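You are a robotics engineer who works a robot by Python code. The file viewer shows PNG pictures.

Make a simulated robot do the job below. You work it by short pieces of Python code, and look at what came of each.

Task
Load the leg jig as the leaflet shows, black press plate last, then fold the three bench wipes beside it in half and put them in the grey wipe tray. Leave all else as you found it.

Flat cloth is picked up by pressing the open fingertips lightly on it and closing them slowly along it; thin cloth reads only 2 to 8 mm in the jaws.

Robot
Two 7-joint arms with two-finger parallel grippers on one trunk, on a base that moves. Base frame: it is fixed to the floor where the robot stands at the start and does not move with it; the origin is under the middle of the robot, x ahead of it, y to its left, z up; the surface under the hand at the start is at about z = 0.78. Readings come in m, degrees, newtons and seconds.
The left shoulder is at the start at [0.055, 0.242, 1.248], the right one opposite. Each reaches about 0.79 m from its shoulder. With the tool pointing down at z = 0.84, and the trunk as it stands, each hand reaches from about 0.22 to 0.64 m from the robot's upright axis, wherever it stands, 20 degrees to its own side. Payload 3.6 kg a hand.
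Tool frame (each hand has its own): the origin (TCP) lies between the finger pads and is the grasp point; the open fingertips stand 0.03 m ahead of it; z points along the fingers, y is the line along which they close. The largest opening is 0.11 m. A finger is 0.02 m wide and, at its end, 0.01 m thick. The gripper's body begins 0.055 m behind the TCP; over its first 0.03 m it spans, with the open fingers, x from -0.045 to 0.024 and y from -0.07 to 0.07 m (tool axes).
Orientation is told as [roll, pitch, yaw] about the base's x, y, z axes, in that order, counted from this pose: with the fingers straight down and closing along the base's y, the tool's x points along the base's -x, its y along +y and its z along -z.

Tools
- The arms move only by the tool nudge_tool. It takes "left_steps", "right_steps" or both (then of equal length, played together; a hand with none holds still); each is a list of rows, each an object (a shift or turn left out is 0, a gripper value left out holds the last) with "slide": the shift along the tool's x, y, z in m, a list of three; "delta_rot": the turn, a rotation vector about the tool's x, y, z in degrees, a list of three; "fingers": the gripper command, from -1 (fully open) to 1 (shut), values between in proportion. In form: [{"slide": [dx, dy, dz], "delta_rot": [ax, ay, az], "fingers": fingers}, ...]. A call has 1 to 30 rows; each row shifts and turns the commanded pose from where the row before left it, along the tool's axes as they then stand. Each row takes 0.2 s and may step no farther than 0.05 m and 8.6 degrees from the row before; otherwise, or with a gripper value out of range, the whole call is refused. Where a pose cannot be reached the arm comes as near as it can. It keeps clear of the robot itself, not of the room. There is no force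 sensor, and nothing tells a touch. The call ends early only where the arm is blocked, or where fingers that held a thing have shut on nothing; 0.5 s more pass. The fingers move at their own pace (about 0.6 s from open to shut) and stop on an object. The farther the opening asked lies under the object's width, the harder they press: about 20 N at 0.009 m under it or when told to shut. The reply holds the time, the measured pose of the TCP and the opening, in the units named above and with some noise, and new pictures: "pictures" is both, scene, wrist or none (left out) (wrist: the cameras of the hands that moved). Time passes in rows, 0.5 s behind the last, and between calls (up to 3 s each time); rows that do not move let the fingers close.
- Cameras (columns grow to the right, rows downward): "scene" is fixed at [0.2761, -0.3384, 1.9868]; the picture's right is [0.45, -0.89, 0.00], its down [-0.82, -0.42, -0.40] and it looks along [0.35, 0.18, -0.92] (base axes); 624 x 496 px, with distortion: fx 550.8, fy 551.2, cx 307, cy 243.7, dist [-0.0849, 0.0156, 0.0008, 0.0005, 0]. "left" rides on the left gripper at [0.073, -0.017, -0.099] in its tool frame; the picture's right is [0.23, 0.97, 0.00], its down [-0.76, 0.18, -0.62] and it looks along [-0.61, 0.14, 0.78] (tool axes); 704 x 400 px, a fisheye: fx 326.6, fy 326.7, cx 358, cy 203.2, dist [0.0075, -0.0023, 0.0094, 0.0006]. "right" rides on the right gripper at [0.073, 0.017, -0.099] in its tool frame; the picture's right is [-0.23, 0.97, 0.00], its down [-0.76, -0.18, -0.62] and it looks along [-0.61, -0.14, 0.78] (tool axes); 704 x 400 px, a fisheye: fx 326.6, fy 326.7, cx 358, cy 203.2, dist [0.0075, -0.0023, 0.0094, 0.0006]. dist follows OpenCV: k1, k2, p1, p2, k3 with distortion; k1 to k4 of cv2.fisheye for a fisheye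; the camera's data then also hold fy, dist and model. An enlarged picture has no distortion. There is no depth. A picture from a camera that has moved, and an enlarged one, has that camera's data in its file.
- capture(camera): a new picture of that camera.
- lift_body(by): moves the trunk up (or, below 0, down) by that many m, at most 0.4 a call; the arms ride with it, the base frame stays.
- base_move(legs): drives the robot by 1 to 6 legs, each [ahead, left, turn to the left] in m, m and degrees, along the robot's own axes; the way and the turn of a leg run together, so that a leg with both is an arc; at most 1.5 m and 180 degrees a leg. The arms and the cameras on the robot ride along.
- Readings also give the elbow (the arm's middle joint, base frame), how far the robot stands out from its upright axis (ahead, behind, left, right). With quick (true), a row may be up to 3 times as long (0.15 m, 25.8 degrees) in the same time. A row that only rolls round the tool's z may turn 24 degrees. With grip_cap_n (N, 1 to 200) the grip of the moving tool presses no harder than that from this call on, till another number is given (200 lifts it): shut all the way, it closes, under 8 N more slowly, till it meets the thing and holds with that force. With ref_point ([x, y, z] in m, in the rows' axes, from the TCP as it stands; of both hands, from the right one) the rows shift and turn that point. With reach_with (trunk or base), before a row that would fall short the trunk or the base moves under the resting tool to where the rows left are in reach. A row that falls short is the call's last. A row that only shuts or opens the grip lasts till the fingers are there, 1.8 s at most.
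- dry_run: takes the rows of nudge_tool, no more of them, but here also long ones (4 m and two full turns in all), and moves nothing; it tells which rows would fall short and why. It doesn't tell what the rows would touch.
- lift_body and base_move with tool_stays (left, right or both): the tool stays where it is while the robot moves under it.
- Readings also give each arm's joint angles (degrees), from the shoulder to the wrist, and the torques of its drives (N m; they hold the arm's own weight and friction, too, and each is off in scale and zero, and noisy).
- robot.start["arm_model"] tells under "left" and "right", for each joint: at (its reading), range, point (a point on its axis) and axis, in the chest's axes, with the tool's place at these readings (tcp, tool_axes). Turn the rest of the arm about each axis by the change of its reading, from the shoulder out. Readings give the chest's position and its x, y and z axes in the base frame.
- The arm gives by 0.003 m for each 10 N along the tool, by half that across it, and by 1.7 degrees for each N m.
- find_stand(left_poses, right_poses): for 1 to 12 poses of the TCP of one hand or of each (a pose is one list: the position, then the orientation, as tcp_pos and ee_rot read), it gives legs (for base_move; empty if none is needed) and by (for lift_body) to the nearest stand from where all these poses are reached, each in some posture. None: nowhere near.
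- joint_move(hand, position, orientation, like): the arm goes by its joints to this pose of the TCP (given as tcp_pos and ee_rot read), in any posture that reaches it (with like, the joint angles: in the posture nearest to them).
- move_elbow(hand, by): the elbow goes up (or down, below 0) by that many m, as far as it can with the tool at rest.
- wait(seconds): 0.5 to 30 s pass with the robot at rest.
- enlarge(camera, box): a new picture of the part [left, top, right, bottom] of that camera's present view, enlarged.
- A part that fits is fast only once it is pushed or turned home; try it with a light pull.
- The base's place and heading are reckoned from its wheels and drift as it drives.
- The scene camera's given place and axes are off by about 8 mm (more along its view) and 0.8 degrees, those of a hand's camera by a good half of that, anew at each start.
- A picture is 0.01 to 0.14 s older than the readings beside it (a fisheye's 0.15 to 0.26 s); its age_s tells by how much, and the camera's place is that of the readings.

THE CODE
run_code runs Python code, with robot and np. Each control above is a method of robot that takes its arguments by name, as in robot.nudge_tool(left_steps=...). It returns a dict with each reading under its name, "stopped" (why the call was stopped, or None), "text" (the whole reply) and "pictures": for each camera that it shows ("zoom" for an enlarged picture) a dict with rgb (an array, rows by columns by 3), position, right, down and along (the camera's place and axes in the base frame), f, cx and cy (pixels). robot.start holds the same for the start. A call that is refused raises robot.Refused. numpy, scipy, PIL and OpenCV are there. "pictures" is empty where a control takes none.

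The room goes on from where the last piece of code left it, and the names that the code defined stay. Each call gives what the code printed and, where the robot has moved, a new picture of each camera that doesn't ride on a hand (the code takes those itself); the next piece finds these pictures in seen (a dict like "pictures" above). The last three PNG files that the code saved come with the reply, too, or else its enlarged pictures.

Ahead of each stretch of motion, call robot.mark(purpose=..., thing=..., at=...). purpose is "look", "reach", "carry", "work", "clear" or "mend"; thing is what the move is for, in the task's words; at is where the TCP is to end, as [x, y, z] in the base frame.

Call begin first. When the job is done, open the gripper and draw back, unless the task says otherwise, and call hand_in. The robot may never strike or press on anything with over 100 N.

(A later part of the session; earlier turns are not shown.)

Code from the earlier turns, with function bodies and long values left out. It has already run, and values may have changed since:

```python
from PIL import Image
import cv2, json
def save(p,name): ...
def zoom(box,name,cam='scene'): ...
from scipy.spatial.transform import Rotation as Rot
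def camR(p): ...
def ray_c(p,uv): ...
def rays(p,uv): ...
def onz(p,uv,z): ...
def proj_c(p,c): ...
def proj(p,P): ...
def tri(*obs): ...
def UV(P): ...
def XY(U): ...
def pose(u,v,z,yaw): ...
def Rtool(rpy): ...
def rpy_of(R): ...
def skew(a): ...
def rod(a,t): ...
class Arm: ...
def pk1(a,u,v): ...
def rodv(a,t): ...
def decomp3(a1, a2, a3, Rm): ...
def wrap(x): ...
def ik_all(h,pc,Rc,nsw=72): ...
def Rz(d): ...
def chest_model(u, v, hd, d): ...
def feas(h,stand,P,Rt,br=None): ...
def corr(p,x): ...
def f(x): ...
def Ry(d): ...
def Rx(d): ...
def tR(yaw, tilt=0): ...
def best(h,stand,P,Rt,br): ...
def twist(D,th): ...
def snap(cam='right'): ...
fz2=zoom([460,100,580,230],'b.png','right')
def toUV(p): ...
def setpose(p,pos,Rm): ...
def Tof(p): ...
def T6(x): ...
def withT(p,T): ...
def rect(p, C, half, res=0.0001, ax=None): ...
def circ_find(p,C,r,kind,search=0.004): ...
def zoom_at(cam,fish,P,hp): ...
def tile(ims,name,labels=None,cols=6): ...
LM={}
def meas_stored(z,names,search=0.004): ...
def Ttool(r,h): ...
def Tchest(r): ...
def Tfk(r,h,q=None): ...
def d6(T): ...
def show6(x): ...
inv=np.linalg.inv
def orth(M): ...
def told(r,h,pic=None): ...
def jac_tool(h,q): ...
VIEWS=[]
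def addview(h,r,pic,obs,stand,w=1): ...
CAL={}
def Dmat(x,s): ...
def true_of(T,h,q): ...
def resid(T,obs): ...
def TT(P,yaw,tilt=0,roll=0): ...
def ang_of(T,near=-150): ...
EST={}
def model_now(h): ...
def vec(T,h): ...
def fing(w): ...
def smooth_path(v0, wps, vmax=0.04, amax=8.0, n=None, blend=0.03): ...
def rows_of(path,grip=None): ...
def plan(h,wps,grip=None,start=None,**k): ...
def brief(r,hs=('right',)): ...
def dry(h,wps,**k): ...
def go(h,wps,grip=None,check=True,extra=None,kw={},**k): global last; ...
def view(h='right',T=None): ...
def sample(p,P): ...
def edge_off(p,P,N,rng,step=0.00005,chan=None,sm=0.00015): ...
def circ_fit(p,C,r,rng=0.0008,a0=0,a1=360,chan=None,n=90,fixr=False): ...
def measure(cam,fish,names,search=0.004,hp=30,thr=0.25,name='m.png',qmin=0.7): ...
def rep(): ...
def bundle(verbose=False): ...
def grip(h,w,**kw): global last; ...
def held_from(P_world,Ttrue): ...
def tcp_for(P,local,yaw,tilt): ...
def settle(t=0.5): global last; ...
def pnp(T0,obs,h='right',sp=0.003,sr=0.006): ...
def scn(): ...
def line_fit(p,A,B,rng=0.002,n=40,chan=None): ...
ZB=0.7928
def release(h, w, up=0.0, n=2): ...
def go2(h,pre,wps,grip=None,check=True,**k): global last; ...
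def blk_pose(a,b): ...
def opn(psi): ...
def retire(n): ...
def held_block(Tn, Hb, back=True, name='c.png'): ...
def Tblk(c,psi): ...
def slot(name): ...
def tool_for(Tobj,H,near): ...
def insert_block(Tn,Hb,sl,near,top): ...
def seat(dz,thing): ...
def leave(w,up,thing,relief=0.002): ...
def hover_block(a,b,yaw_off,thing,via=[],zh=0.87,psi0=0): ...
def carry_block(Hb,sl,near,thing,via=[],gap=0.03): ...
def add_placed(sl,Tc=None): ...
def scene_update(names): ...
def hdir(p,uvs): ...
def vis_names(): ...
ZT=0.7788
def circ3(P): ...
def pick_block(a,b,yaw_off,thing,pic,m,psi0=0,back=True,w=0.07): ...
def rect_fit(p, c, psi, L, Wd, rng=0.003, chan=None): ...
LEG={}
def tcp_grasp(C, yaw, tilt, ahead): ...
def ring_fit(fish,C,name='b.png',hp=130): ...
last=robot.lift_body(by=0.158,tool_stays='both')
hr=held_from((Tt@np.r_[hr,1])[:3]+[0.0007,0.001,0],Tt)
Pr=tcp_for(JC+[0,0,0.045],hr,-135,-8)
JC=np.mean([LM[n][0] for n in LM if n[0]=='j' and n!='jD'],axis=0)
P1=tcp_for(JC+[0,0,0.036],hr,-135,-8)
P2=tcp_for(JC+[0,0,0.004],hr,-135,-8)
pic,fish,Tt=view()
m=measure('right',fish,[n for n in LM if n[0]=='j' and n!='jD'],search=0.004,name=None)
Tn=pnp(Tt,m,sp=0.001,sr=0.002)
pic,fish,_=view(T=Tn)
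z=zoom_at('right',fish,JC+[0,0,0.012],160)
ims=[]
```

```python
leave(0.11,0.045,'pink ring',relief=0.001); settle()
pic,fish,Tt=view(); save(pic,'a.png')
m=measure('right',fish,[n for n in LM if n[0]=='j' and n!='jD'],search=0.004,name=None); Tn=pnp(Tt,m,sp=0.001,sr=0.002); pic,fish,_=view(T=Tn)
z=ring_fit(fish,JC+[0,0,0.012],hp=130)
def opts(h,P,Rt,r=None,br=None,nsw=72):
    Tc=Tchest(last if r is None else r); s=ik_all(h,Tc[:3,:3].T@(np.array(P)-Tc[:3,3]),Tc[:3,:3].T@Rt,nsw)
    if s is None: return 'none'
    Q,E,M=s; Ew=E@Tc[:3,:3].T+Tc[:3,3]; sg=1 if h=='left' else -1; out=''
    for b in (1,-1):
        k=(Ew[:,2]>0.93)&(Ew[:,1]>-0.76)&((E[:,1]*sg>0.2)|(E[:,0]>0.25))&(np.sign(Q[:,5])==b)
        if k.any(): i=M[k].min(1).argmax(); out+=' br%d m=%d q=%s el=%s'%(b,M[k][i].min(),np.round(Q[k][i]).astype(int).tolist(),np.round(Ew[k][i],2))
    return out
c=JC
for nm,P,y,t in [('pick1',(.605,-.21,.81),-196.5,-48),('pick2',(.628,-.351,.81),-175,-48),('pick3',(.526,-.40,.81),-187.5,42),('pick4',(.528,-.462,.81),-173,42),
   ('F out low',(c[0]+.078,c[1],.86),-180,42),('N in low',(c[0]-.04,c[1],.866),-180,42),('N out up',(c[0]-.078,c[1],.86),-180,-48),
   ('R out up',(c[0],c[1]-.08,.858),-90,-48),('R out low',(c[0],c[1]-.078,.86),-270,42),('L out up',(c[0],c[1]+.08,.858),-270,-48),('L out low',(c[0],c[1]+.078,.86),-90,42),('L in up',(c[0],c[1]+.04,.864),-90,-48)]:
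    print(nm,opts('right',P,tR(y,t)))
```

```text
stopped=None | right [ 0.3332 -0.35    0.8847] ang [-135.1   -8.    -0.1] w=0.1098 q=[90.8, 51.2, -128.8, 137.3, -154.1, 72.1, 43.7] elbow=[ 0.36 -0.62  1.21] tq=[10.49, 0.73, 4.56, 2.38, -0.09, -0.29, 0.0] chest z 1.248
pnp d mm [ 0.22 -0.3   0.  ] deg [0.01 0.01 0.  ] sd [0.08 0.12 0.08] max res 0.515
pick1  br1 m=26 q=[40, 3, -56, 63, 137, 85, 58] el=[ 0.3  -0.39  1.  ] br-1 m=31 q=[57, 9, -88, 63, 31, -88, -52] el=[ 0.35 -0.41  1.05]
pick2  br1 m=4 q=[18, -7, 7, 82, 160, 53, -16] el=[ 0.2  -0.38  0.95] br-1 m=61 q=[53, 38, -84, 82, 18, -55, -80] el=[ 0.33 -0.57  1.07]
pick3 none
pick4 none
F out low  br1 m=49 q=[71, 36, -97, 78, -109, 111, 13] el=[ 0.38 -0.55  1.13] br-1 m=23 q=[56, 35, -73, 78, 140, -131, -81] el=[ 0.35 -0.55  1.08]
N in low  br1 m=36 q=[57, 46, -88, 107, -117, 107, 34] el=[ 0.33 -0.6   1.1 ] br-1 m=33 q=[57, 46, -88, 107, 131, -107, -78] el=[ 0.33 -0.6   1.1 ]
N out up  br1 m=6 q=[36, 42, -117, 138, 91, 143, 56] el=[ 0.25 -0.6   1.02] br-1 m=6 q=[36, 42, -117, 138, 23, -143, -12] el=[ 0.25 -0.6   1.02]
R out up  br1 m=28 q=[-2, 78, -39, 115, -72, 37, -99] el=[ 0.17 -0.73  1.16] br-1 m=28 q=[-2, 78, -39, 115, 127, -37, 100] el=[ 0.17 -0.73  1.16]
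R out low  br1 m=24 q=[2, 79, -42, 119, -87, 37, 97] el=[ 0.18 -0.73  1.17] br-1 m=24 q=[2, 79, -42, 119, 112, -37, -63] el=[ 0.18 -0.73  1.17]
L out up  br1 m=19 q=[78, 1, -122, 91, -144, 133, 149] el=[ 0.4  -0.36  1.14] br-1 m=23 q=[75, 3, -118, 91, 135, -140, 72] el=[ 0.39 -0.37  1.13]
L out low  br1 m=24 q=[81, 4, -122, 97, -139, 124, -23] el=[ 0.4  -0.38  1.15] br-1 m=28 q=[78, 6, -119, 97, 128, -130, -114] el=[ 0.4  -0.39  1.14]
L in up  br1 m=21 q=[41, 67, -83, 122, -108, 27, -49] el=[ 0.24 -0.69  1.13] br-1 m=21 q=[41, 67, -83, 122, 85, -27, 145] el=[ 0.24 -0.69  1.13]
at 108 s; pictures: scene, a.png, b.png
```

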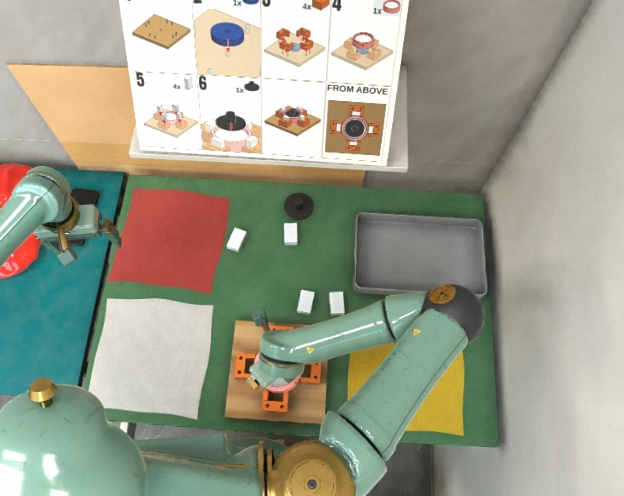

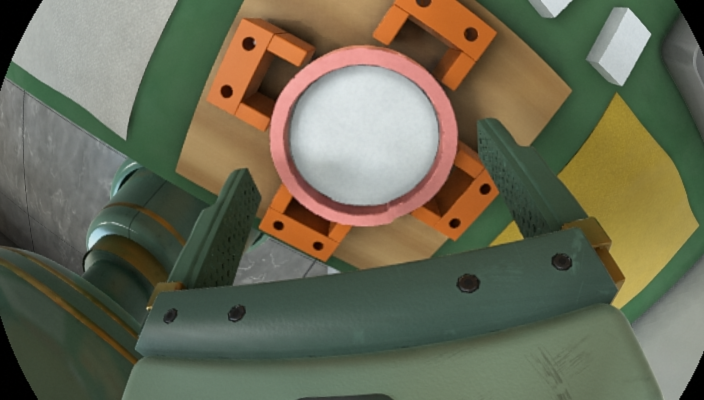

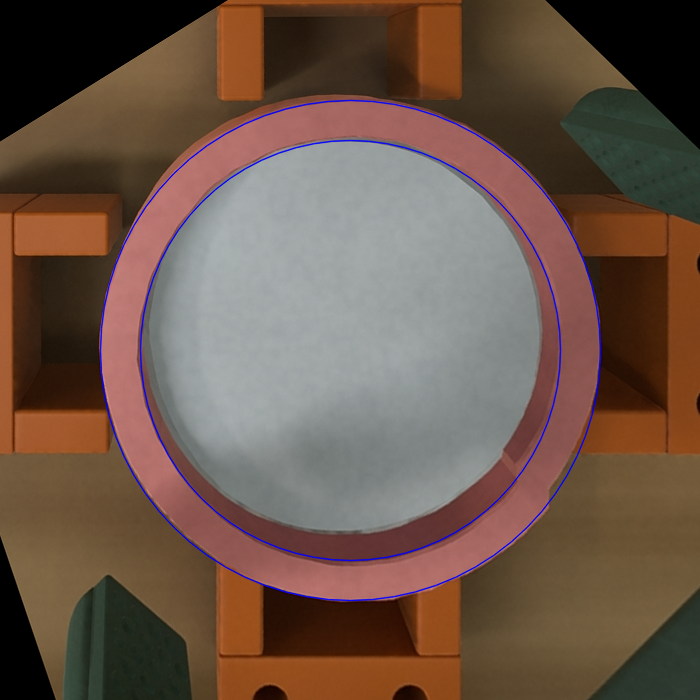

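```python
def chest_at(d,u=0.0169,v=-0.2021,hd=9.7):
    pit=np.radians(max(5.57+53*d,0)); T=np.eye(4); T[:3,:3]=Rz(hd)@Ry(np.degrees(pit)); T[:3,3]=np.array([u,v,1.25-d])+Rz(hd)@[0.36*np.sin(pit),0,0]; return T
def opt1(h,P,Rt,Tc,br=1,j5=-1,nsw=72):
    s=ik_all(h,Tc[:3,:3].T@(np.array(P)-Tc[:3,3]),Tc[:3,:3].T@Rt,nsw)
    if s is None: return None
    Q,E,M=s; Ew=E@Tc[:3,:3].T+Tc[:3,3]; sg=1 if h=='left' else -1
    k=(Ew[:,2]>0.93)&(Ew[:,1]>-0.755)&((E[:,1]*sg>0.2)|(E[:,0]>0.25))&(np.sign(Q[:,5])==br)
    if j5: k&=np.sign(Q[:,4])==j5
    if not k.any(): return None
    i=M[k].min(1).argmax(); return M[k][i].min(),Q[k][i],Ew[k][i]
def leg_pick(n,side,th,LB=18.5,TA=1.5):
    # side -1: lean toward the robot, grip the near end; +1: lean away, grip the far end
    c,an=LEG[n]; e=-side*(Rz(an)@[1,0,0]); t=np.radians(th); end=np.r_[c[:2],ZT]-0.025*e
    Lm=LB/1000-0.01*np.cos(t); Tm=TA/1000+0.01*np.sin(t); tip=end+Lm*e+[0,0,Tm]; zt_=np.sin(t)*e-[0,0,np.cos(t)]
    return np.r_[tip-0.03*zt_,an-180,side*th,0]
for d in (0,0.08,0.15):
    Tc=chest_at(d); print('d',d)
    for nm,fn in [('p1near',lambda t:leg_pick('leg1',-1,t)),('p2near',lambda t:leg_pick('leg2',-1,t)),('p3near',lambda t:leg_pick('leg3',-1,t)),('p4near',lambda t:leg_pick('leg4',-1,t)),('p3far',lambda t:leg_pick('leg3',1,t)),('p4far',lambda t:leg_pick('leg4',1,t)),
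        ('Fout low',lambda t:(c[0]+.08,c[1],.865,-180,90-t)),('Nin low',lambda t:(c[0]-.04,c[1],.87,-180,90-t)),('Rout up',lambda t:(c[0],c[1]-.08,.865,-90,t-90)),('Rout low',lambda t:(c[0],c[1]-.08,.865,-270,90-t)),
        ('Lout up',lambda t:(c[0],c[1]+.08,.865,-270,t-90)),('Lout low',lambda t:(c[0],c[1]+.08,.865,-90,90-t)),('Lin up',lambda t:(c[0],c[1]+.04,.865,-90,t-90))]:
        s=''
        for t in (30,36,42,48):
            w=fn(t); o=opt1('right',w[:3],tR(w[3],w[4]),Tc); s+='  %-44s'%('--' if o is None else '%2d j567=%s el=%s'%(o[0],np.round(o[1][4:]).astype(int).tolist(),np.round(o[2][1:],2)))
        print(' %-9s'%nm,s)
```

```text
d 0
 p1near      22 j567=[-140, 64, 90] el=[-0.39  1.15]       16 j567=[-147, 66, 99] el=[-0.38  1.15]       10 j567=[-154, 69, 106] el=[-0.37  1.15]       4 j567=[-159, 73, 111] el=[-0.35  1.15]    
 p2near      19 j567=[-144, 42, 75] el=[-0.52  1.17]        4 j567=[-160, 40, 99] el=[-0.51  1.19]       --                                            --                                          
 p3near      --                                            --                                            --                                            --                                          
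 p4near      --                                            --                                            --                                            --                                          
 p3far       43 j567=[-106, 102, -1] el=[-0.51  1.12]      23 j567=[-128, 119, -19] el=[-0.46  1.1 ]     --                                            --                                          
 p4far       42 j567=[-109, 104, -18] el=[-0.52  1.13]     20 j567=[-139, 123, -39] el=[-0.47  1.1 ]     --                                            --                                          
 Fout low    35 j567=[-98, 127, -10] el=[-0.49  1.13]      40 j567=[-105, 124, -1] el=[-0.52  1.12]      45 j567=[-109, 119, 6] el=[-0.53  1.12]       49 j567=[-108, 111, 13] el=[-0.55  1.13]    
 Nin low     47 j567=[-100, 112, 20] el=[-0.57  1.11]      46 j567=[-113, 116, 24] el=[-0.59  1.09]      41 j567=[-114, 111, 29] el=[-0.6  1.1]        36 j567=[-117, 107, 35] el=[-0.6  1.1]      
 Rout up     35 j567=[-49, 45, -127] el=[-0.72  1.15]      31 j567=[-59, 40, -114] el=[-0.73  1.16]      27 j567=[-72, 38, -99] el=[-0.73  1.17]       24 j567=[-87, 38, -83] el=[-0.73  1.17]     
 Rout low    35 j567=[-49, 45, 53] el=[-0.72  1.15]        31 j567=[-59, 40, 66] el=[-0.73  1.16]        27 j567=[-72, 38, 81] el=[-0.73  1.17]        24 j567=[-87, 38, 97] el=[-0.73  1.17]      
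 Lout up     15 j567=[-143, 142, 141] el=[-0.32  1.14]     19 j567=[-142, 137, 146] el=[-0.34  1.14]     20 j567=[-143, 133, 150] el=[-0.36  1.15]     18 j567=[-145, 130, 153] el=[-0.39  1.14]   
 Lout low    16 j567=[-143, 142, -39] el=[-0.32  1.14]     19 j567=[-142, 137, -34] el=[-0.34  1.14]     21 j567=[-136, 127, -26] el=[-0.35  1.16]     24 j567=[-138, 124, -23] el=[-0.38  1.16]   
 Lin up      27 j567=[-60, 21, -97] el=[-0.69  1.12]       24 j567=[-86, 22, -70] el=[-0.69  1.12]       21 j567=[-108, 26, -48] el=[-0.69  1.13]      19 j567=[-123, 34, -36] el=[-0.68  1.13]    
d 0.08
 p1near      21 j567=[-141, 74, 94] el=[-0.41  1.14]       16 j567=[-147, 76, 102] el=[-0.4   1.15]      10 j567=[-153, 79, 108] el=[-0.38  1.15]       5 j567=[-158, 83, 113] el=[-0.37  1.15]    
 p2near      17 j567=[-146, 53, 73] el=[-0.56  1.15]        5 j567=[-158, 50, 93] el=[-0.55  1.17]       --                                            --                                          
 p3near      --                                            --                                            --                                            --                                          
 p4near      --                                            --                                            --                                            --                                          
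 p3far       50 j567=[-114, 111, 10] el=[-0.57  1.08]      49 j567=[-108, 114, 3] el=[-0.55  1.08]       43 j567=[-105, 120, -6] el=[-0.53  1.08]      34 j567=[-105, 130, -18] el=[-0.5   1.07]   
 p4far       46 j567=[-117, 113, -9] el=[-0.59  1.09]      42 j567=[-114, 118, -16] el=[-0.57  1.09]     37 j567=[-113, 125, -25] el=[-0.54  1.09]     29 j567=[-115, 135, -38] el=[-0.51  1.08]   
 Fout low    36 j567=[-92, 124, 5] el=[-0.54  1.1 ]        41 j567=[-96, 121, 11] el=[-0.56  1.1 ]       45 j567=[-102, 119, 17] el=[-0.57  1.09]      47 j567=[-103, 113, 22] el=[-0.58  1.1 ]    
 Nin low     33 j567=[-103, 120, 30] el=[-0.61  1.04]      28 j567=[-105, 116, 35] el=[-0.61  1.05]      24 j567=[-107, 112, 39] el=[-0.62  1.06]      20 j567=[-111, 109, 44] el=[-0.62  1.06]    
 Rout up     19 j567=[-70, 56, -109] el=[-0.73  1.08]      15 j567=[-79, 55, -99] el=[-0.73  1.09]       12 j567=[-89, 56, -89] el=[-0.73  1.09]        9 j567=[-96, 54, -78] el=[-0.73  1.11]     
 Rout low    19 j567=[-70, 56, 71] el=[-0.73  1.08]        15 j567=[-79, 55, 81] el=[-0.73  1.09]        12 j567=[-89, 56, 91] el=[-0.73  1.09]         9 j567=[-96, 54, 102] el=[-0.73  1.11]     
 Lout up     17 j567=[-132, 144, 149] el=[-0.32  1.12]     18 j567=[-133, 141, 153] el=[-0.34  1.12]     17 j567=[-144, 146, 150] el=[-0.37  1.1 ]     17 j567=[-147, 144, 152] el=[-0.39  1.1 ]   
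 Lout low    17 j567=[-132, 144, -31] el=[-0.32  1.12]     21 j567=[-133, 141, -27] el=[-0.34  1.12]     25 j567=[-135, 138, -24] el=[-0.36  1.12]     28 j567=[-130, 128, -17] el=[-0.38  1.13]   
 Lin up      10 j567=[-77, 20, -73] el=[-0.71  1.09]        7 j567=[-101, 24, -49] el=[-0.71  1.09]       5 j567=[-116, 32, -35] el=[-0.71  1.09]       2 j567=[-126, 41, -27] el=[-0.7   1.09]    
d 0.15
 p1near      23 j567=[-138, 81, 94] el=[-0.43  1.13]       19 j567=[-144, 83, 101] el=[-0.41  1.13]      14 j567=[-150, 86, 107] el=[-0.4   1.14]       8 j567=[-155, 89, 112] el=[-0.38  1.14]    
 p2near      19 j567=[-145, 64, 66] el=[-0.59  1.11]        9 j567=[-154, 58, 84] el=[-0.58  1.14]       --                                            --                                          
 p3near      --                                            --                                            --                                            --                                          
 p4near      --                                            --                                            --                                            --                                          
 p3far       48 j567=[-111, 115, 16] el=[-0.6   1.05]      45 j567=[-104, 117, 10] el=[-0.59  1.06]      39 j567=[-105, 124, 2] el=[-0.57  1.05]       34 j567=[-102, 129, -6] el=[-0.55  1.05]    
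 p4far       43 j567=[-115, 119, -5] el=[-0.62  1.07]      37 j567=[-117, 127, -13] el=[-0.6   1.06]     32 j567=[-114, 131, -19] el=[-0.58  1.06]     27 j567=[-107, 133, -26] el=[-0.56  1.07]   
 Fout low    37 j567=[-89, 127, 14] el=[-0.57  1.06]       40 j567=[-90, 121, 19] el=[-0.58  1.07]       40 j567=[-96, 120, 23] el=[-0.59  1.06]       36 j567=[-109, 127, 25] el=[-0.6   1.03]    
 Nin low     20 j567=[-94, 119, 40] el=[-0.62  1.  ]       17 j567=[-97, 116, 43] el=[-0.63  1.01]       13 j567=[-100, 114, 47] el=[-0.63  1.02]       9 j567=[-103, 113, 51] el=[-0.63  1.02]    
 Rout up      7 j567=[-73, 66, -102] el=[-0.72  1.03]       4 j567=[-82, 67, -93] el=[-0.72  1.03]        1 j567=[-86, 65, -86] el=[-0.73  1.05]       --                                          
 Rout low     7 j567=[-73, 66, 78] el=[-0.72  1.03]         4 j567=[-82, 67, 87] el=[-0.72  1.03]         1 j567=[-86, 65, 94] el=[-0.73  1.05]        --                                          
 Lout up     17 j567=[-123, 147, 154] el=[-0.32  1.1 ]     14 j567=[-125, 144, 157] el=[-0.34  1.1 ]     12 j567=[-136, 151, 154] el=[-0.37  1.08]     14 j567=[-139, 150, 155] el=[-0.39  1.07]   
 Lout low    17 j567=[-123, 147, -26] el=[-0.32  1.1 ]     20 j567=[-117, 136, -19] el=[-0.33  1.12]     24 j567=[-119, 134, -16] el=[-0.35  1.12]     22 j567=[-104, 112, -7] el=[-0.35  1.17]    
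 Lin up      --                                            --                                            --                                            --
at 108 s; pictures: none, as the robot has not moved
```

```python
addview('right',last,pic,{k:v for k,v in m.items()},1); bundle(); rep()
print({n:np.round(LM[n][0],4).tolist() for n in LM if n[0]=='j'})
# finger profile in the tool frame
zf2=withT(fz2,CAL['X_right']); d=rays(zf2,[(170,163),(215,180),(297,282),(330,290),(372,287),(420,320),(500,415),(560,455),(704,600)]); o=zf2['position']; P=o+d*((0.01-o[0])/d[:,0])[:,None]; print(np.c_[P[:,1]-0.055,0.03-P[:,2]]*1000)
W1=leg_pick('leg1',-1,38,LB=14.5); print(W1)
up=lambda w,dz: np.array(w,float)+np.r_[0,0,dz,np.zeros(len(w)-3)]
dry('right',[(0.40,-0.315,0.895,-150,-15),up(W1,0.05),W1,up(W1,0.05)])
dry('right',[(0.40,-0.315,0.895,-150,-15),up(W1,0.05),(0.45,-0.28,0.93,-188,7),(0.30,-0.347,0.91,-180,52),(0.30,-0.347,0.86,-180,52)]) if False else None
```

```text
Xr mm [-2.73 -1.12 -3.08] deg [0.27 0.33 0.04] q [-0.07  0.24 -0.09 -0.08  0.26 -0.1  -0.09] D [0.0001 0.0014 0.0045] B [-0.0006 -0.0011  0.0005  0.0041  0.0038]
e mm [ 0.24 -0.25 -0.08] deg [-0.01 -0.03  0.  ] true [ 0.3337 -0.3505  0.8849] {'jFa': [0.01, 0.0], 'jFb': [0.0, -0.01], 'jLa': [-0.0, 0.01], 'jLb': [-0.0, 0.0], 'jNa': [0.0, -0.01], 'jNb': [0.01, -0.02], 'jRa': [-0.02, 0.01], 'jRb': [-0.0, 0.01]}
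{'jFa': [0.4162, -0.3324, 0.8238], 'jFb': [0.4164, -0.3623, 0.8238], 'jD': [0.336, -0.3473, 0.8059], 'jLa': [0.3209, -0.2674, 0.8234], 'jLb': [0.3508, -0.2673, 0.8235], 'jNa': [0.2566, -0.3623, 0.8234], 'jNb': [0.2565, -0.3324, 0.8234], 'jRa': [0.3507, -0.4275, 0.8238], 'jRb': [0.3208, -0.4274, 0.8237]}
[[ 7.4343 -0.0892]
 [ 9.7623  5.2955]
 [ 8.8399 25.9372]
 [10.5596 28.1229]
 [13.5204 28.8902]
 [14.4436 34.8397]
 [13.4748 48.2981]
 [14.5402 53.6915]
 [14.3203 68.8372]]
[   0.6027   -0.2109    0.8101 -196.5259  -38.        0.    ]
14 every row is in reach
at 108 s; pictures: scene
```

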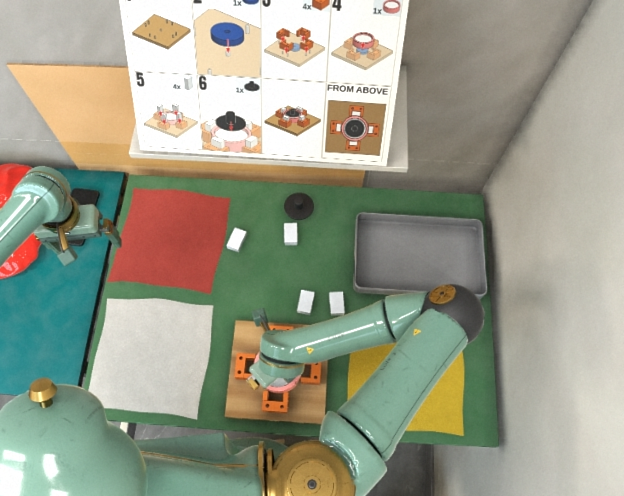

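```python
print([round(LM[n][0][2],4) for n in LM if n.startswith('xb')],LM['pFL'][0][2])
ZT=float(np.mean([LM[n][0][2] for n in LM if n.startswith('xb')]))-0.03; ZB=0.7933; print(ZT)
W2=leg_pick('leg2',-1,33,LB=14.5); print(W2)
t=dry('right',[(0.41,-0.347,0.895,-148,-15),up(W2,0.05),W2])
if 'short' not in t:
    robot.mark(purpose='reach',thing='white leg for the near pocket',at=[float(x) for x in XY(W2[:3])])
    go('right',[(0.41,-0.347,0.895,-148,-15),up(W2,0.05)],grip=lambda s:0.11-0.064*min(1,1.3*s),blend=0.06); settle()
    pic,fish,Tt=view(); save(pic,'a.png')
    z=zoom_at('right',fish,LEG['leg2'][0],85); im,P=rect(z,np.r_[LEG['leg2'][0][:2],ZT+0.016],0.04,0.0002); Image.fromarray(im).save('b.png')
    print(rect_fit(z,np.r_[LEG['leg2'][0][:2],ZT+0.016],LEG['leg2'][1],0.05,0.03),LEG['leg2'])
```

```text
[np.float64(0.8091), np.float64(0.8091), np.float64(0.809), np.float64(0.809), np.float64(0.8096), np.float64(0.8094), np.float64(0.809), np.float64(0.8091)] 0.8094202179397831
0.7791423279659924
[   0.6266   -0.3518    0.8112 -174.9078  -33.        0.    ]
11 every row is in reach
stopped=None | right [ 0.6275 -0.3515  0.8626] ang [-175.1  -33.2   -0.3] w=0.0455 q=[80.9, 40.1, -110.1, 87.6, -154.9, 55.4, 66.0] elbow=[ 0.38 -0.57  1.17] tq=[14.97, 1.22, 6.6, 0.0, -0.49, -0.26, -0.06] chest z 1.2473
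(array([ 0.6619, -0.3487,  0.7951]), np.float64(5.1714858337507525), np.float64(0.05029181037261739), np.float64(0.030218399141347), [1.0, 1.0, 1.0, 1.0]) [array([ 0.6617, -0.3486,  0.7948]), 5.092178821563721]
at 111 s; pictures: scene, a.png, b.png
```

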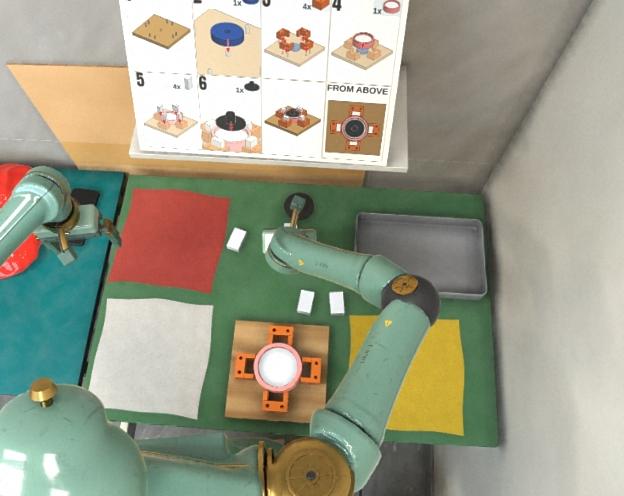

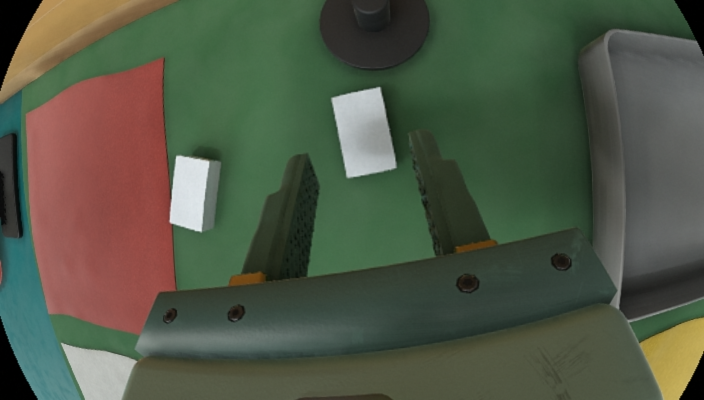

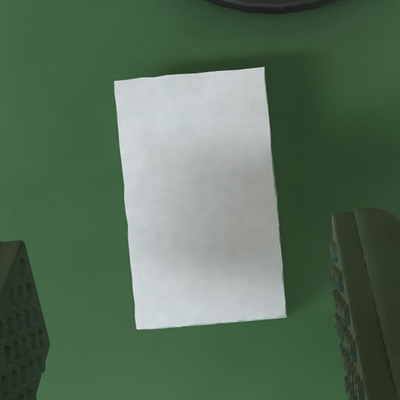

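```python
Tn=Tt.copy(); Tn[2,3]-=0.0004; EST['right']=Tn; LEG['leg2']=[np.array([0.6619,-0.3487,ZT+0.016]),5.15]; W2=leg_pick('leg2',-1,33,LB=14.5)
go('right',[W2],vmax=0.015); settle()
pic,fish,Tt=view(); z=zoom_at('right',fish,LEG['leg2'][0],100); f_=rect_fit(z,LEG['leg2'][0],LEG['leg2'][1],0.05,0.03); print(f_)
grip('right',0.026); settle()
pic,fish,Tt=view(); save(pic,'a.png'); z=zoom_at('right',fish,LEG['leg2'][0],100); save(z,'b.png'); print(rect_fit(z,LEG['leg2'][0],LEG['leg2'][1],0.05,0.03))
```

```text
stopped=None | right [ 0.6274 -0.3511  0.8119] ang [-174.7  -33.2    0.3] w=0.0455 q=[74.0, 36.2, -108.9, 79.3, -158.0, 50.7, 68.5] elbow=[ 0.38 -0.55  1.14] tq=[14.99, 1.54, 5.56, 0.71, -0.44, -0.22, 0.12] chest z 1.2473
(array([ 0.6623, -0.3487,  0.7951]), np.float64(5.214864681472795), np.float64(0.05046440076922804), np.float64(0.030230807586438528), [1.0, 1.0, 1.0, 1.0])
stopped=None | right [ 0.6268 -0.3508  0.8119] ang [-174.8  -33.2    0.3] w=0.0271 q=[73.9, 36.2, -108.9, 79.3, -158.1, 50.8, 68.6] elbow=[ 0.38 -0.55  1.14] tq=[14.91, 1.39, 5.05, -0.46, -0.29, -0.22, 0.01] chest z 1.2474
(array([ 0.6619, -0.3479,  0.7951]), np.float64(4.8975367628034565), np.float64(0.05080022880107257), np.float64(0.026963096627896702), [1.0, 1.0, 1.0, 1.0])
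at 114 s; pictures: scene, a.png, b.png
```

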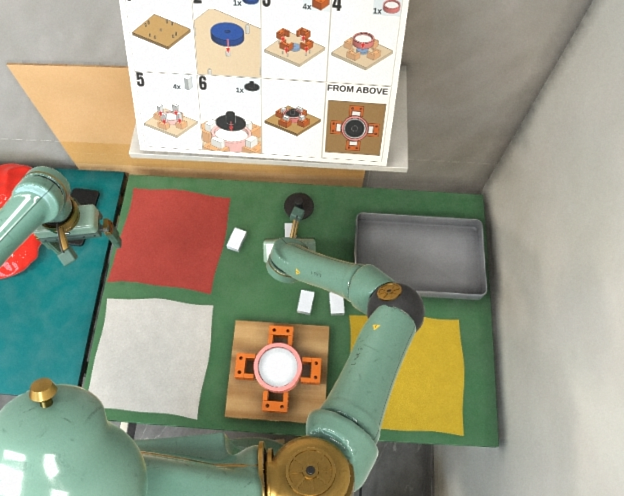

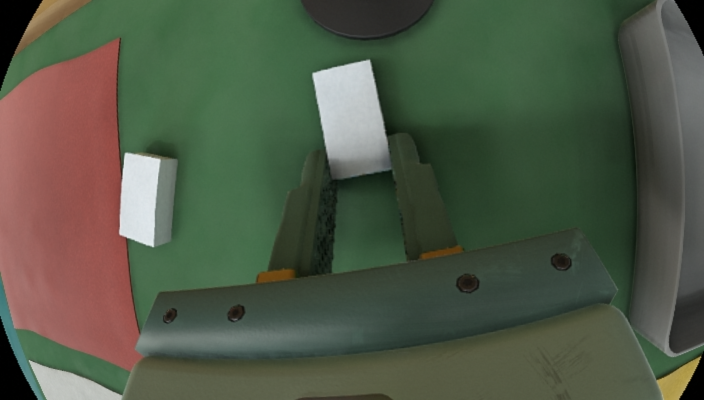

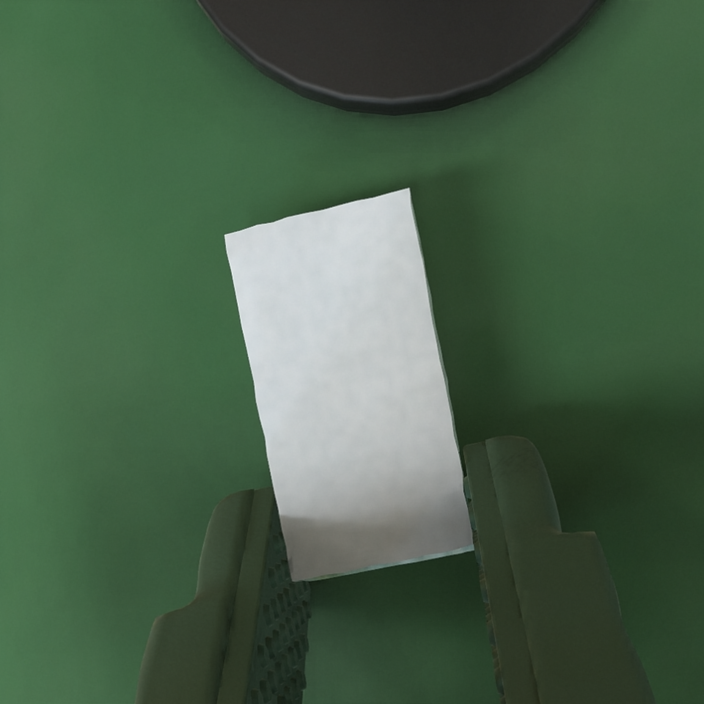

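```python
def Tleg_table(c,an,side):
    e=-side*(Rz(an)@[1,0,0]); T=np.eye(4); T[:3,0]=e; T[:3,2]=[0,0,1]; T[:3,1]=np.cross(T[:3,2],e); T[:3,3]=c; return T
def pocket(sl):
    a,b=LM['j'+sl+'a'][0],LM['j'+sl+'b'][0]; cb=(a+b)/2; ey=(a-b)/np.linalg.norm(a-b); ey[2]=0; out=np.cross(ey,[0,0,1]); return cb,out
def Tleg_pocket(sl,gside,h,rgap=0.0096):
    cb,out=pocket(sl); g=gside*out; T=np.eye(4); T[:3,0]=[0,0,-1]; T[:3,2]=g; T[:3,1]=np.cross(g,T[:3,0]); P=cb-(0.010+rgap)*out+0.008*g; P[2]=ZB+0.025+h; T[:3,3]=P; return T
def held_leg(Tn,Hl,name='c.png',w=0.027,hp=100):
    pic,fish,_=view(T=Tn); Tl=Tn@Hl; z=zoom_at('right',fish,Tl[:3,3],hp); zl=withT(z,inv(Tl)@Tof(z))
    c,an,L,Wd,q=rect_fit(zl,[0,0,0],0,0.05,w,rng=0.003); print(' leg in hand: c',np.round(c*1000,2),'ang %.2f L %.2f W %.2f'%(an,L*1000,Wd*1000),q)
    if name: save(z,name)
    return c,an,L,Wd,q
Tn=Tt.copy(); Tn[2,3]-=0.0006
c_,an_,L_,W_,q_=rect_fit(withT(z,Tn@CAL['X_right']),LEG['leg2'][0],LEG['leg2'][1],0.05,0.027); print(c_,an_,L_,W_)
Hl=inv(Tn)@Tleg_table(c_,an_,-1); print(Hl); REF=held_leg(Tn,Hl,None)
Wh=tool_for(Tleg_pocket('N',-1,0.055),Hl,-180); Wf=tool_for(Tleg_pocket('N',-1,0.002),Hl,-180); print(Wh,Wf)
v=vec(model_now('right'),'right'); wps=[(v[0],v[1],0.865,*v[3:]),(0.50,-0.349,0.925,-177,5),Wh]
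t=dry('right',wps+[Wf],blend=0.04)
if 'short' not in t:
    robot.mark(purpose='carry',thing='white leg into the near pocket',at=[float(x) for x in XY(Wf[:3])])
    go('right',wps,blend=0.04); settle(); pic,fish,Tt=view(); save(pic,'a.png')
    m=measure('right',fish,[n for n in LM if n[0]=='j' and n!='jD'],search=0.004,name='b.png'); print(resid(Tof(fish),m))
    held_leg(Tt,Hl)
```

```text
[ 0.6618 -0.3479  0.7951] 4.891563762165453 0.050588799117408954 0.026846369906821554
[[ 0.8367  0.0045  0.5476  0.0206]
 [ 0.002  -1.      0.0051 -0.0007]
 [ 0.5476 -0.0032 -0.8367  0.0327]
 [ 0.      0.      0.      1.    ]]
 leg in hand: c [-0.   -0.01  0.  ] ang -0.01 L 50.59 W 26.83 [1.0, 1.0, 1.0, 0.975]
[   0.3002   -0.348     0.9084 -179.498    56.7962   -0.2128] [   0.3002   -0.348     0.8554 -179.498    56.7962   -0.2128]
16 every row is in reach
stopped=None | right [ 0.3011 -0.3498  0.9092] ang [-178.5   57.    -1.1] w=0.0264 q=[80.5, 42.3, -114.4, 101.1, -86.7, 101.0, 25.1] elbow=[ 0.37 -0.58  1.17] tq=[12.24, 1.36, 5.68, 1.4, 0.7, 0.45, 0.03] chest z 1.2481
{'jLa': [-3.33, 1.98], 'jLb': [-2.68, 1.96], 'jNa': [-3.73, 0.17]}
 leg in hand: c [ 0.14 -0.05  0.  ] ang 0.06 L 50.31 W 26.65 [0.725, 0.85, 1.0, 0.85]
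at 118 s; pictures: scene, a.png, b.png, c.png
```

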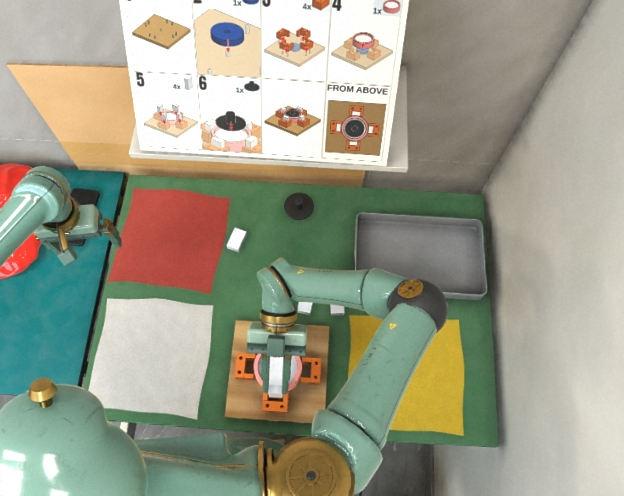

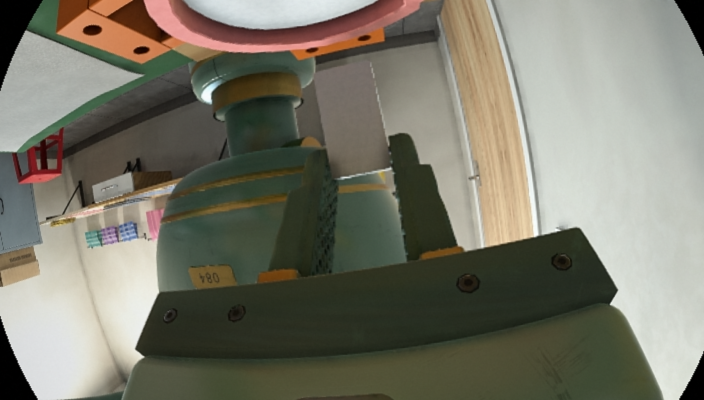

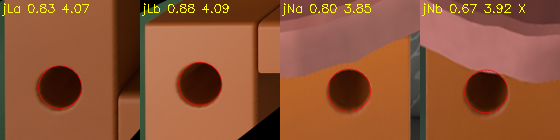

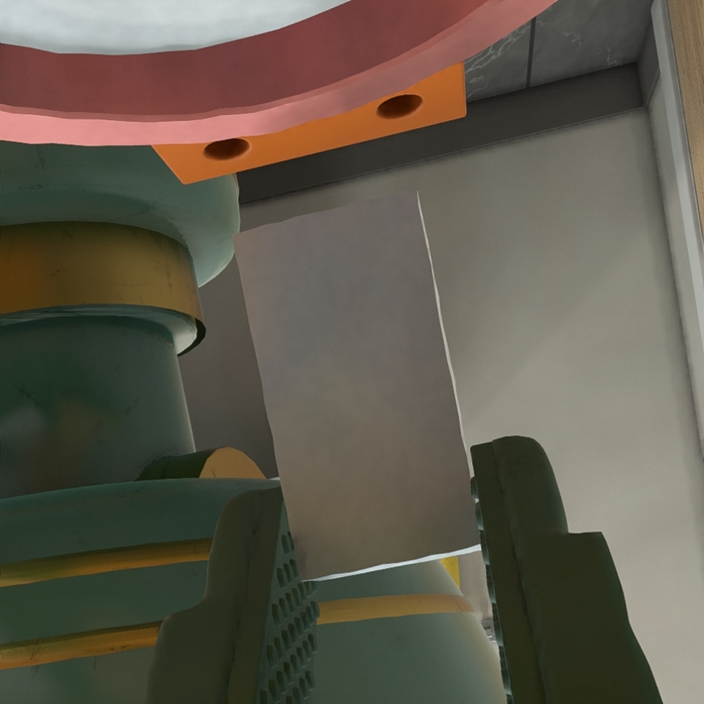

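```python
m=measure('right',fish,['jLa','jLb','jNa','jNb','jRa','jRb'],search=0.005,name='b.png',qmin=0.6); print(list(m))
addview('right',last,pic,m,1,0.6); bundle(); rep(); Tn=VIEWS[-1]['true']
Tl=Tn@Hl; Tg_=Tleg_pocket('N',-1,0.055); print('leg err',show6(np.r_[Tl[:3,3]-Tg_[:3,3],Rot.from_matrix(Tl[:3,:3]@Tg_[:3,:3].T).as_rotvec()]))
def draw_leg(p,Tl,w=0.027,col=(255,0,0)):
    im=p['rgb'].copy(); C=np.array([[x,y,z_,1] for x in(-.025,.025) for y in(-w/2,w/2) for z_ in(0,-.016)])@Tl.T; uv=proj(p,C[:,:3])
    for i in range(8):
        for j in (1,2,4):
            if not i&j: cv2.line(im,tuple((uv[i]*16).astype(int)),tuple((uv[i|j]*16).astype(int)),col,1,cv2.LINE_AA,4)
    return im
zs=zoom_at('scene',scn(),Tl[:3,3]-[0,0,0.02],42); Image.fromarray(draw_leg(zs,Tl)).save('a.png')
```

```text
['jLa', 'jLb', 'jNa', 'jNb']
Xr mm [-2.69 -0.93 -3.45] deg [0.3  0.31 0.06] q [-0.07  0.22 -0.11 -0.1   0.23 -0.14 -0.07] D [-0.      0.0014  0.0044] B [-0.0007 -0.001   0.      0.0044  0.0041]
e mm [ 1.   -0.06 -0.27] deg [0.   0.   0.05] true [ 0.302  -0.3505  0.9082] {'jLa': [-0.07, 0.02], 'jLb': [-0.0, 0.01], 'jNa': [0.07, -0.01], 'jNb': [-0.02, 0.02]}
leg err mm [ 1.84 -2.3  -0.18] deg [0.42 0.05 0.23]
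at 118 s; pictures: b.png, a.png
```

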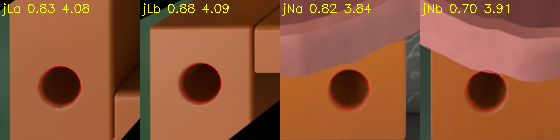

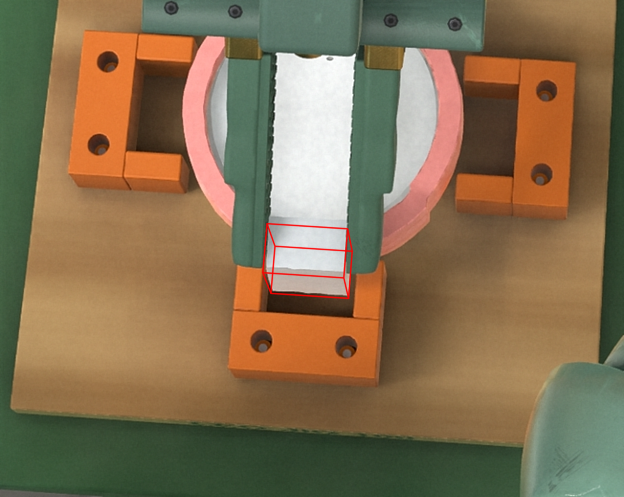

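```python
def leg_scene(Tl,name='a.png',w=0.027):
    top=(Tl@[-.025,0,-.008,1])[:3]; zs=zoom_at('scene',scn(),top-[0,0,0.02],42)
    im,P=rect(zs,top,0.03,0.0001); C=np.array([[x,y,z_,1] for x in(-.025,.025) for y in(-w/2,w/2) for z_ in(0,-.016)])@Tl.T
    Q=onz(zs,proj(zs,C[:,:3]),top[2]); px=np.c_[299.5-(Q[:,1]-top[1])/0.0001,299.5-(Q[:,0]-top[0])/0.0001]; im2=im.copy()
    for p_ in px: cv2.circle(im2,tuple((p_*16).astype(int)),32,(255,0,0),-1,cv2.LINE_AA,4)
    print(np.round(px,0).tolist()); tile([im,im2],name,cols=2)
leg_scene(Tl)
```

```text
[[434.0, 219.0], [435.0, 379.0], [164.0, 220.0], [165.0, 380.0], [455.0, 291.0], [456.0, 444.0], [197.0, 292.0], [198.0, 445.0]]
at 118 s; pictures: a.png
```

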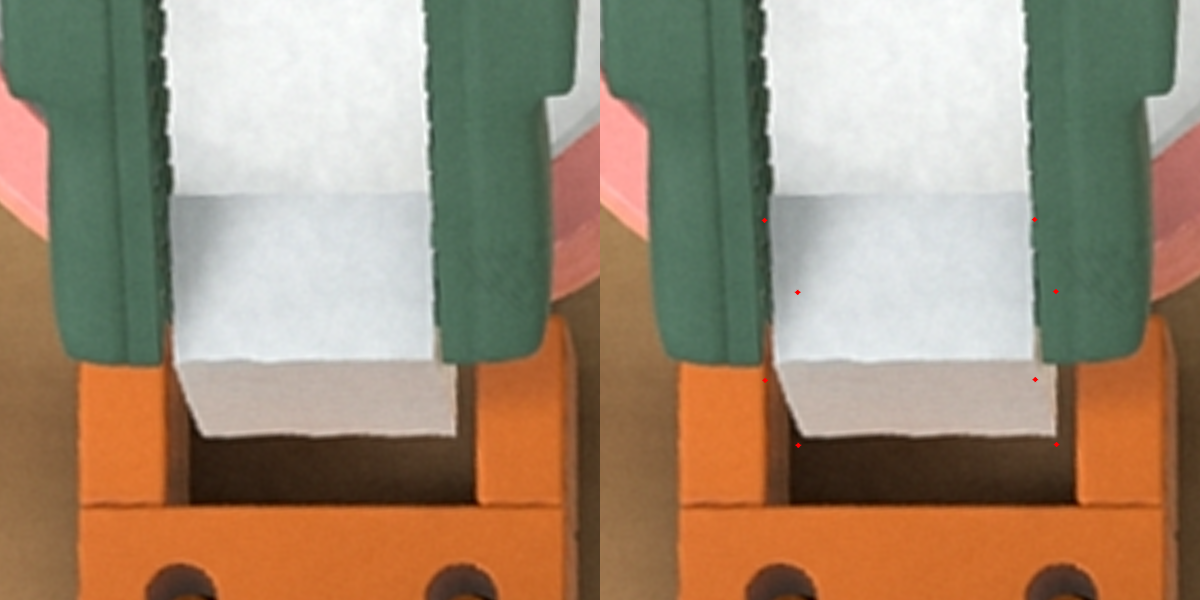

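```python
def adjust_leg(Tl,dtop,dbot):
    dtop=np.r_[dtop,0]/1000; dbot=np.r_[dbot,0]/1000; T=Tl.copy(); T[:3,3]+=(dtop+dbot)/2
    T[:3,:3]=Rot.from_rotvec(np.cross([0,0,1],(dtop-dbot)/0.05)).as_matrix()@T[:3,:3]; return T
Tl=adjust_leg(Tl,(2.2,-0.25),(0.85,-0.25)); Hl=inv(Tn)@Tl; EST['right']=Tn
W=tool_for(Tleg_pocket('N',-1,0.046),Hl,-180); print(W)
go('right',[W],vmax=0.005); settle()
Tn=TT(W[:3],*W[3:]); leg_scene(Tn@Hl)
```

```text
[   0.2977   -0.3477    0.8998 -179.5496   55.2493   -0.1794]
stopped=None | right [ 0.2964 -0.3469  0.9002] ang [-180.    55.6    0. ] w=0.0264 q=[79.4, 42.1, -114.2, 101.7, -87.5, 98.6, 27.9] elbow=[ 0.37 -0.58  1.17] tq=[12.11, 0.53, 5.62, 1.53, 0.59, 0.42, 0.11] chest z 1.2481
[[435.0, 220.0], [434.0, 380.0], [165.0, 219.0], [164.0, 379.0], [460.0, 290.0], [460.0, 443.0], [202.0, 290.0], [202.0, 443.0]]
at 119 s; pictures: scene, a.png
```

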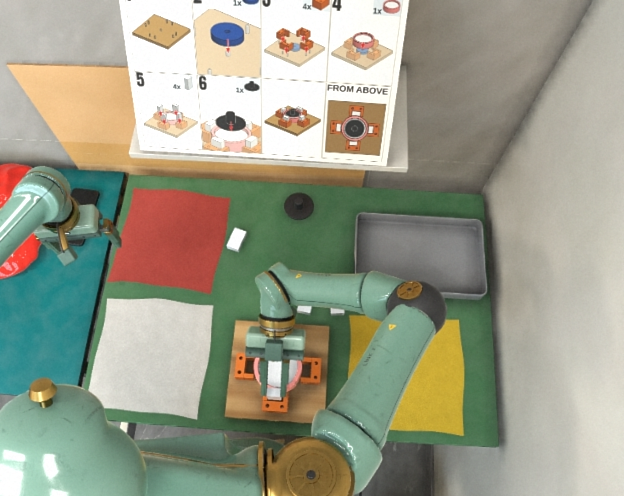

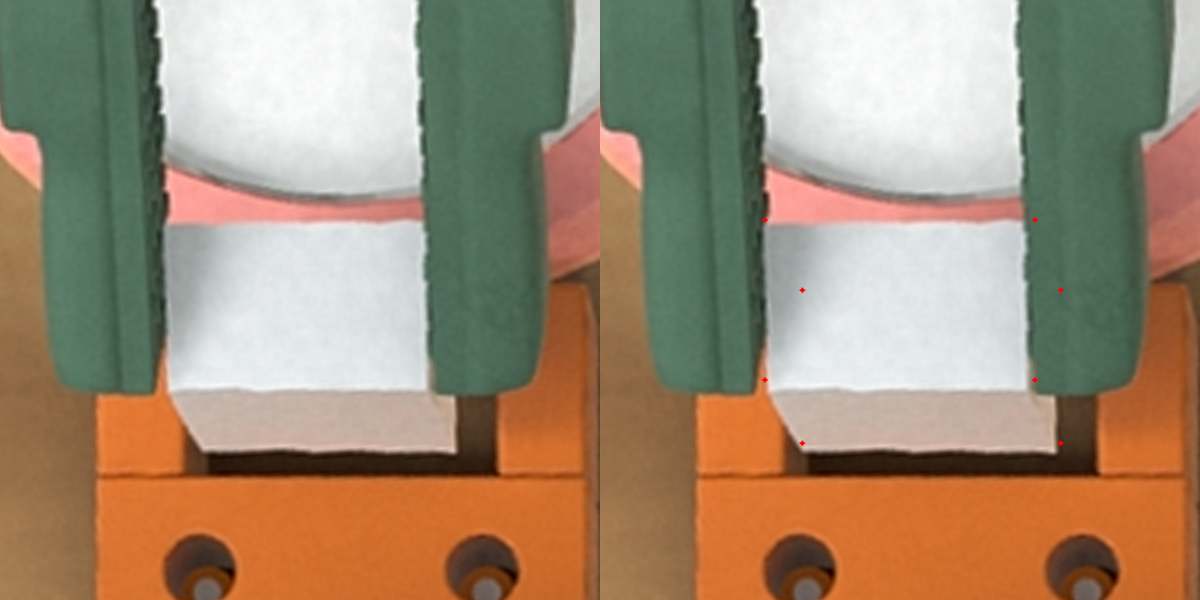

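```python
Tn[0,3]-=0.0007; EST['right']=Tn
W1_=tool_for(Tleg_pocket('N',-1,0.042,rgap=0.0093),Hl,-180); W=tool_for(Tleg_pocket('N',-1,0.003,rgap=0.0093),Hl,-180)
go('right',[W1_,W],vmax=0.008,blend=0.002); settle()
Tn=TT(W[:3],*W[3:]); leg_scene(Tn@Hl)
pic,fish,_=view(T=Tn); save(pic,'b.png'); z=zoom_at('right',fish,(Tn@Hl)[:3,3],100); Image.fromarray(draw_leg(z,Tn@Hl)).save('c.png')
```

```text
stopped=None | right [ 0.2972 -0.3471  0.8575] ang [-180.    55.6    0.1] w=0.0264 q=[74.6, 38.7, -115.1, 94.5, -88.3, 96.2, 24.6] elbow=[ 0.37 -0.56  1.14] tq=[12.1, 0.9, 4.93, 1.59, 0.59, 0.4, 0.13] chest z 1.2481
[[435.0, 220.0], [434.0, 380.0], [165.0, 219.0], [164.0, 379.0], [459.0, 287.0], [459.0, 440.0], [201.0, 287.0], [201.0, 440.0]]
at 122 s; pictures: scene, a.png, b.png, c.png
```

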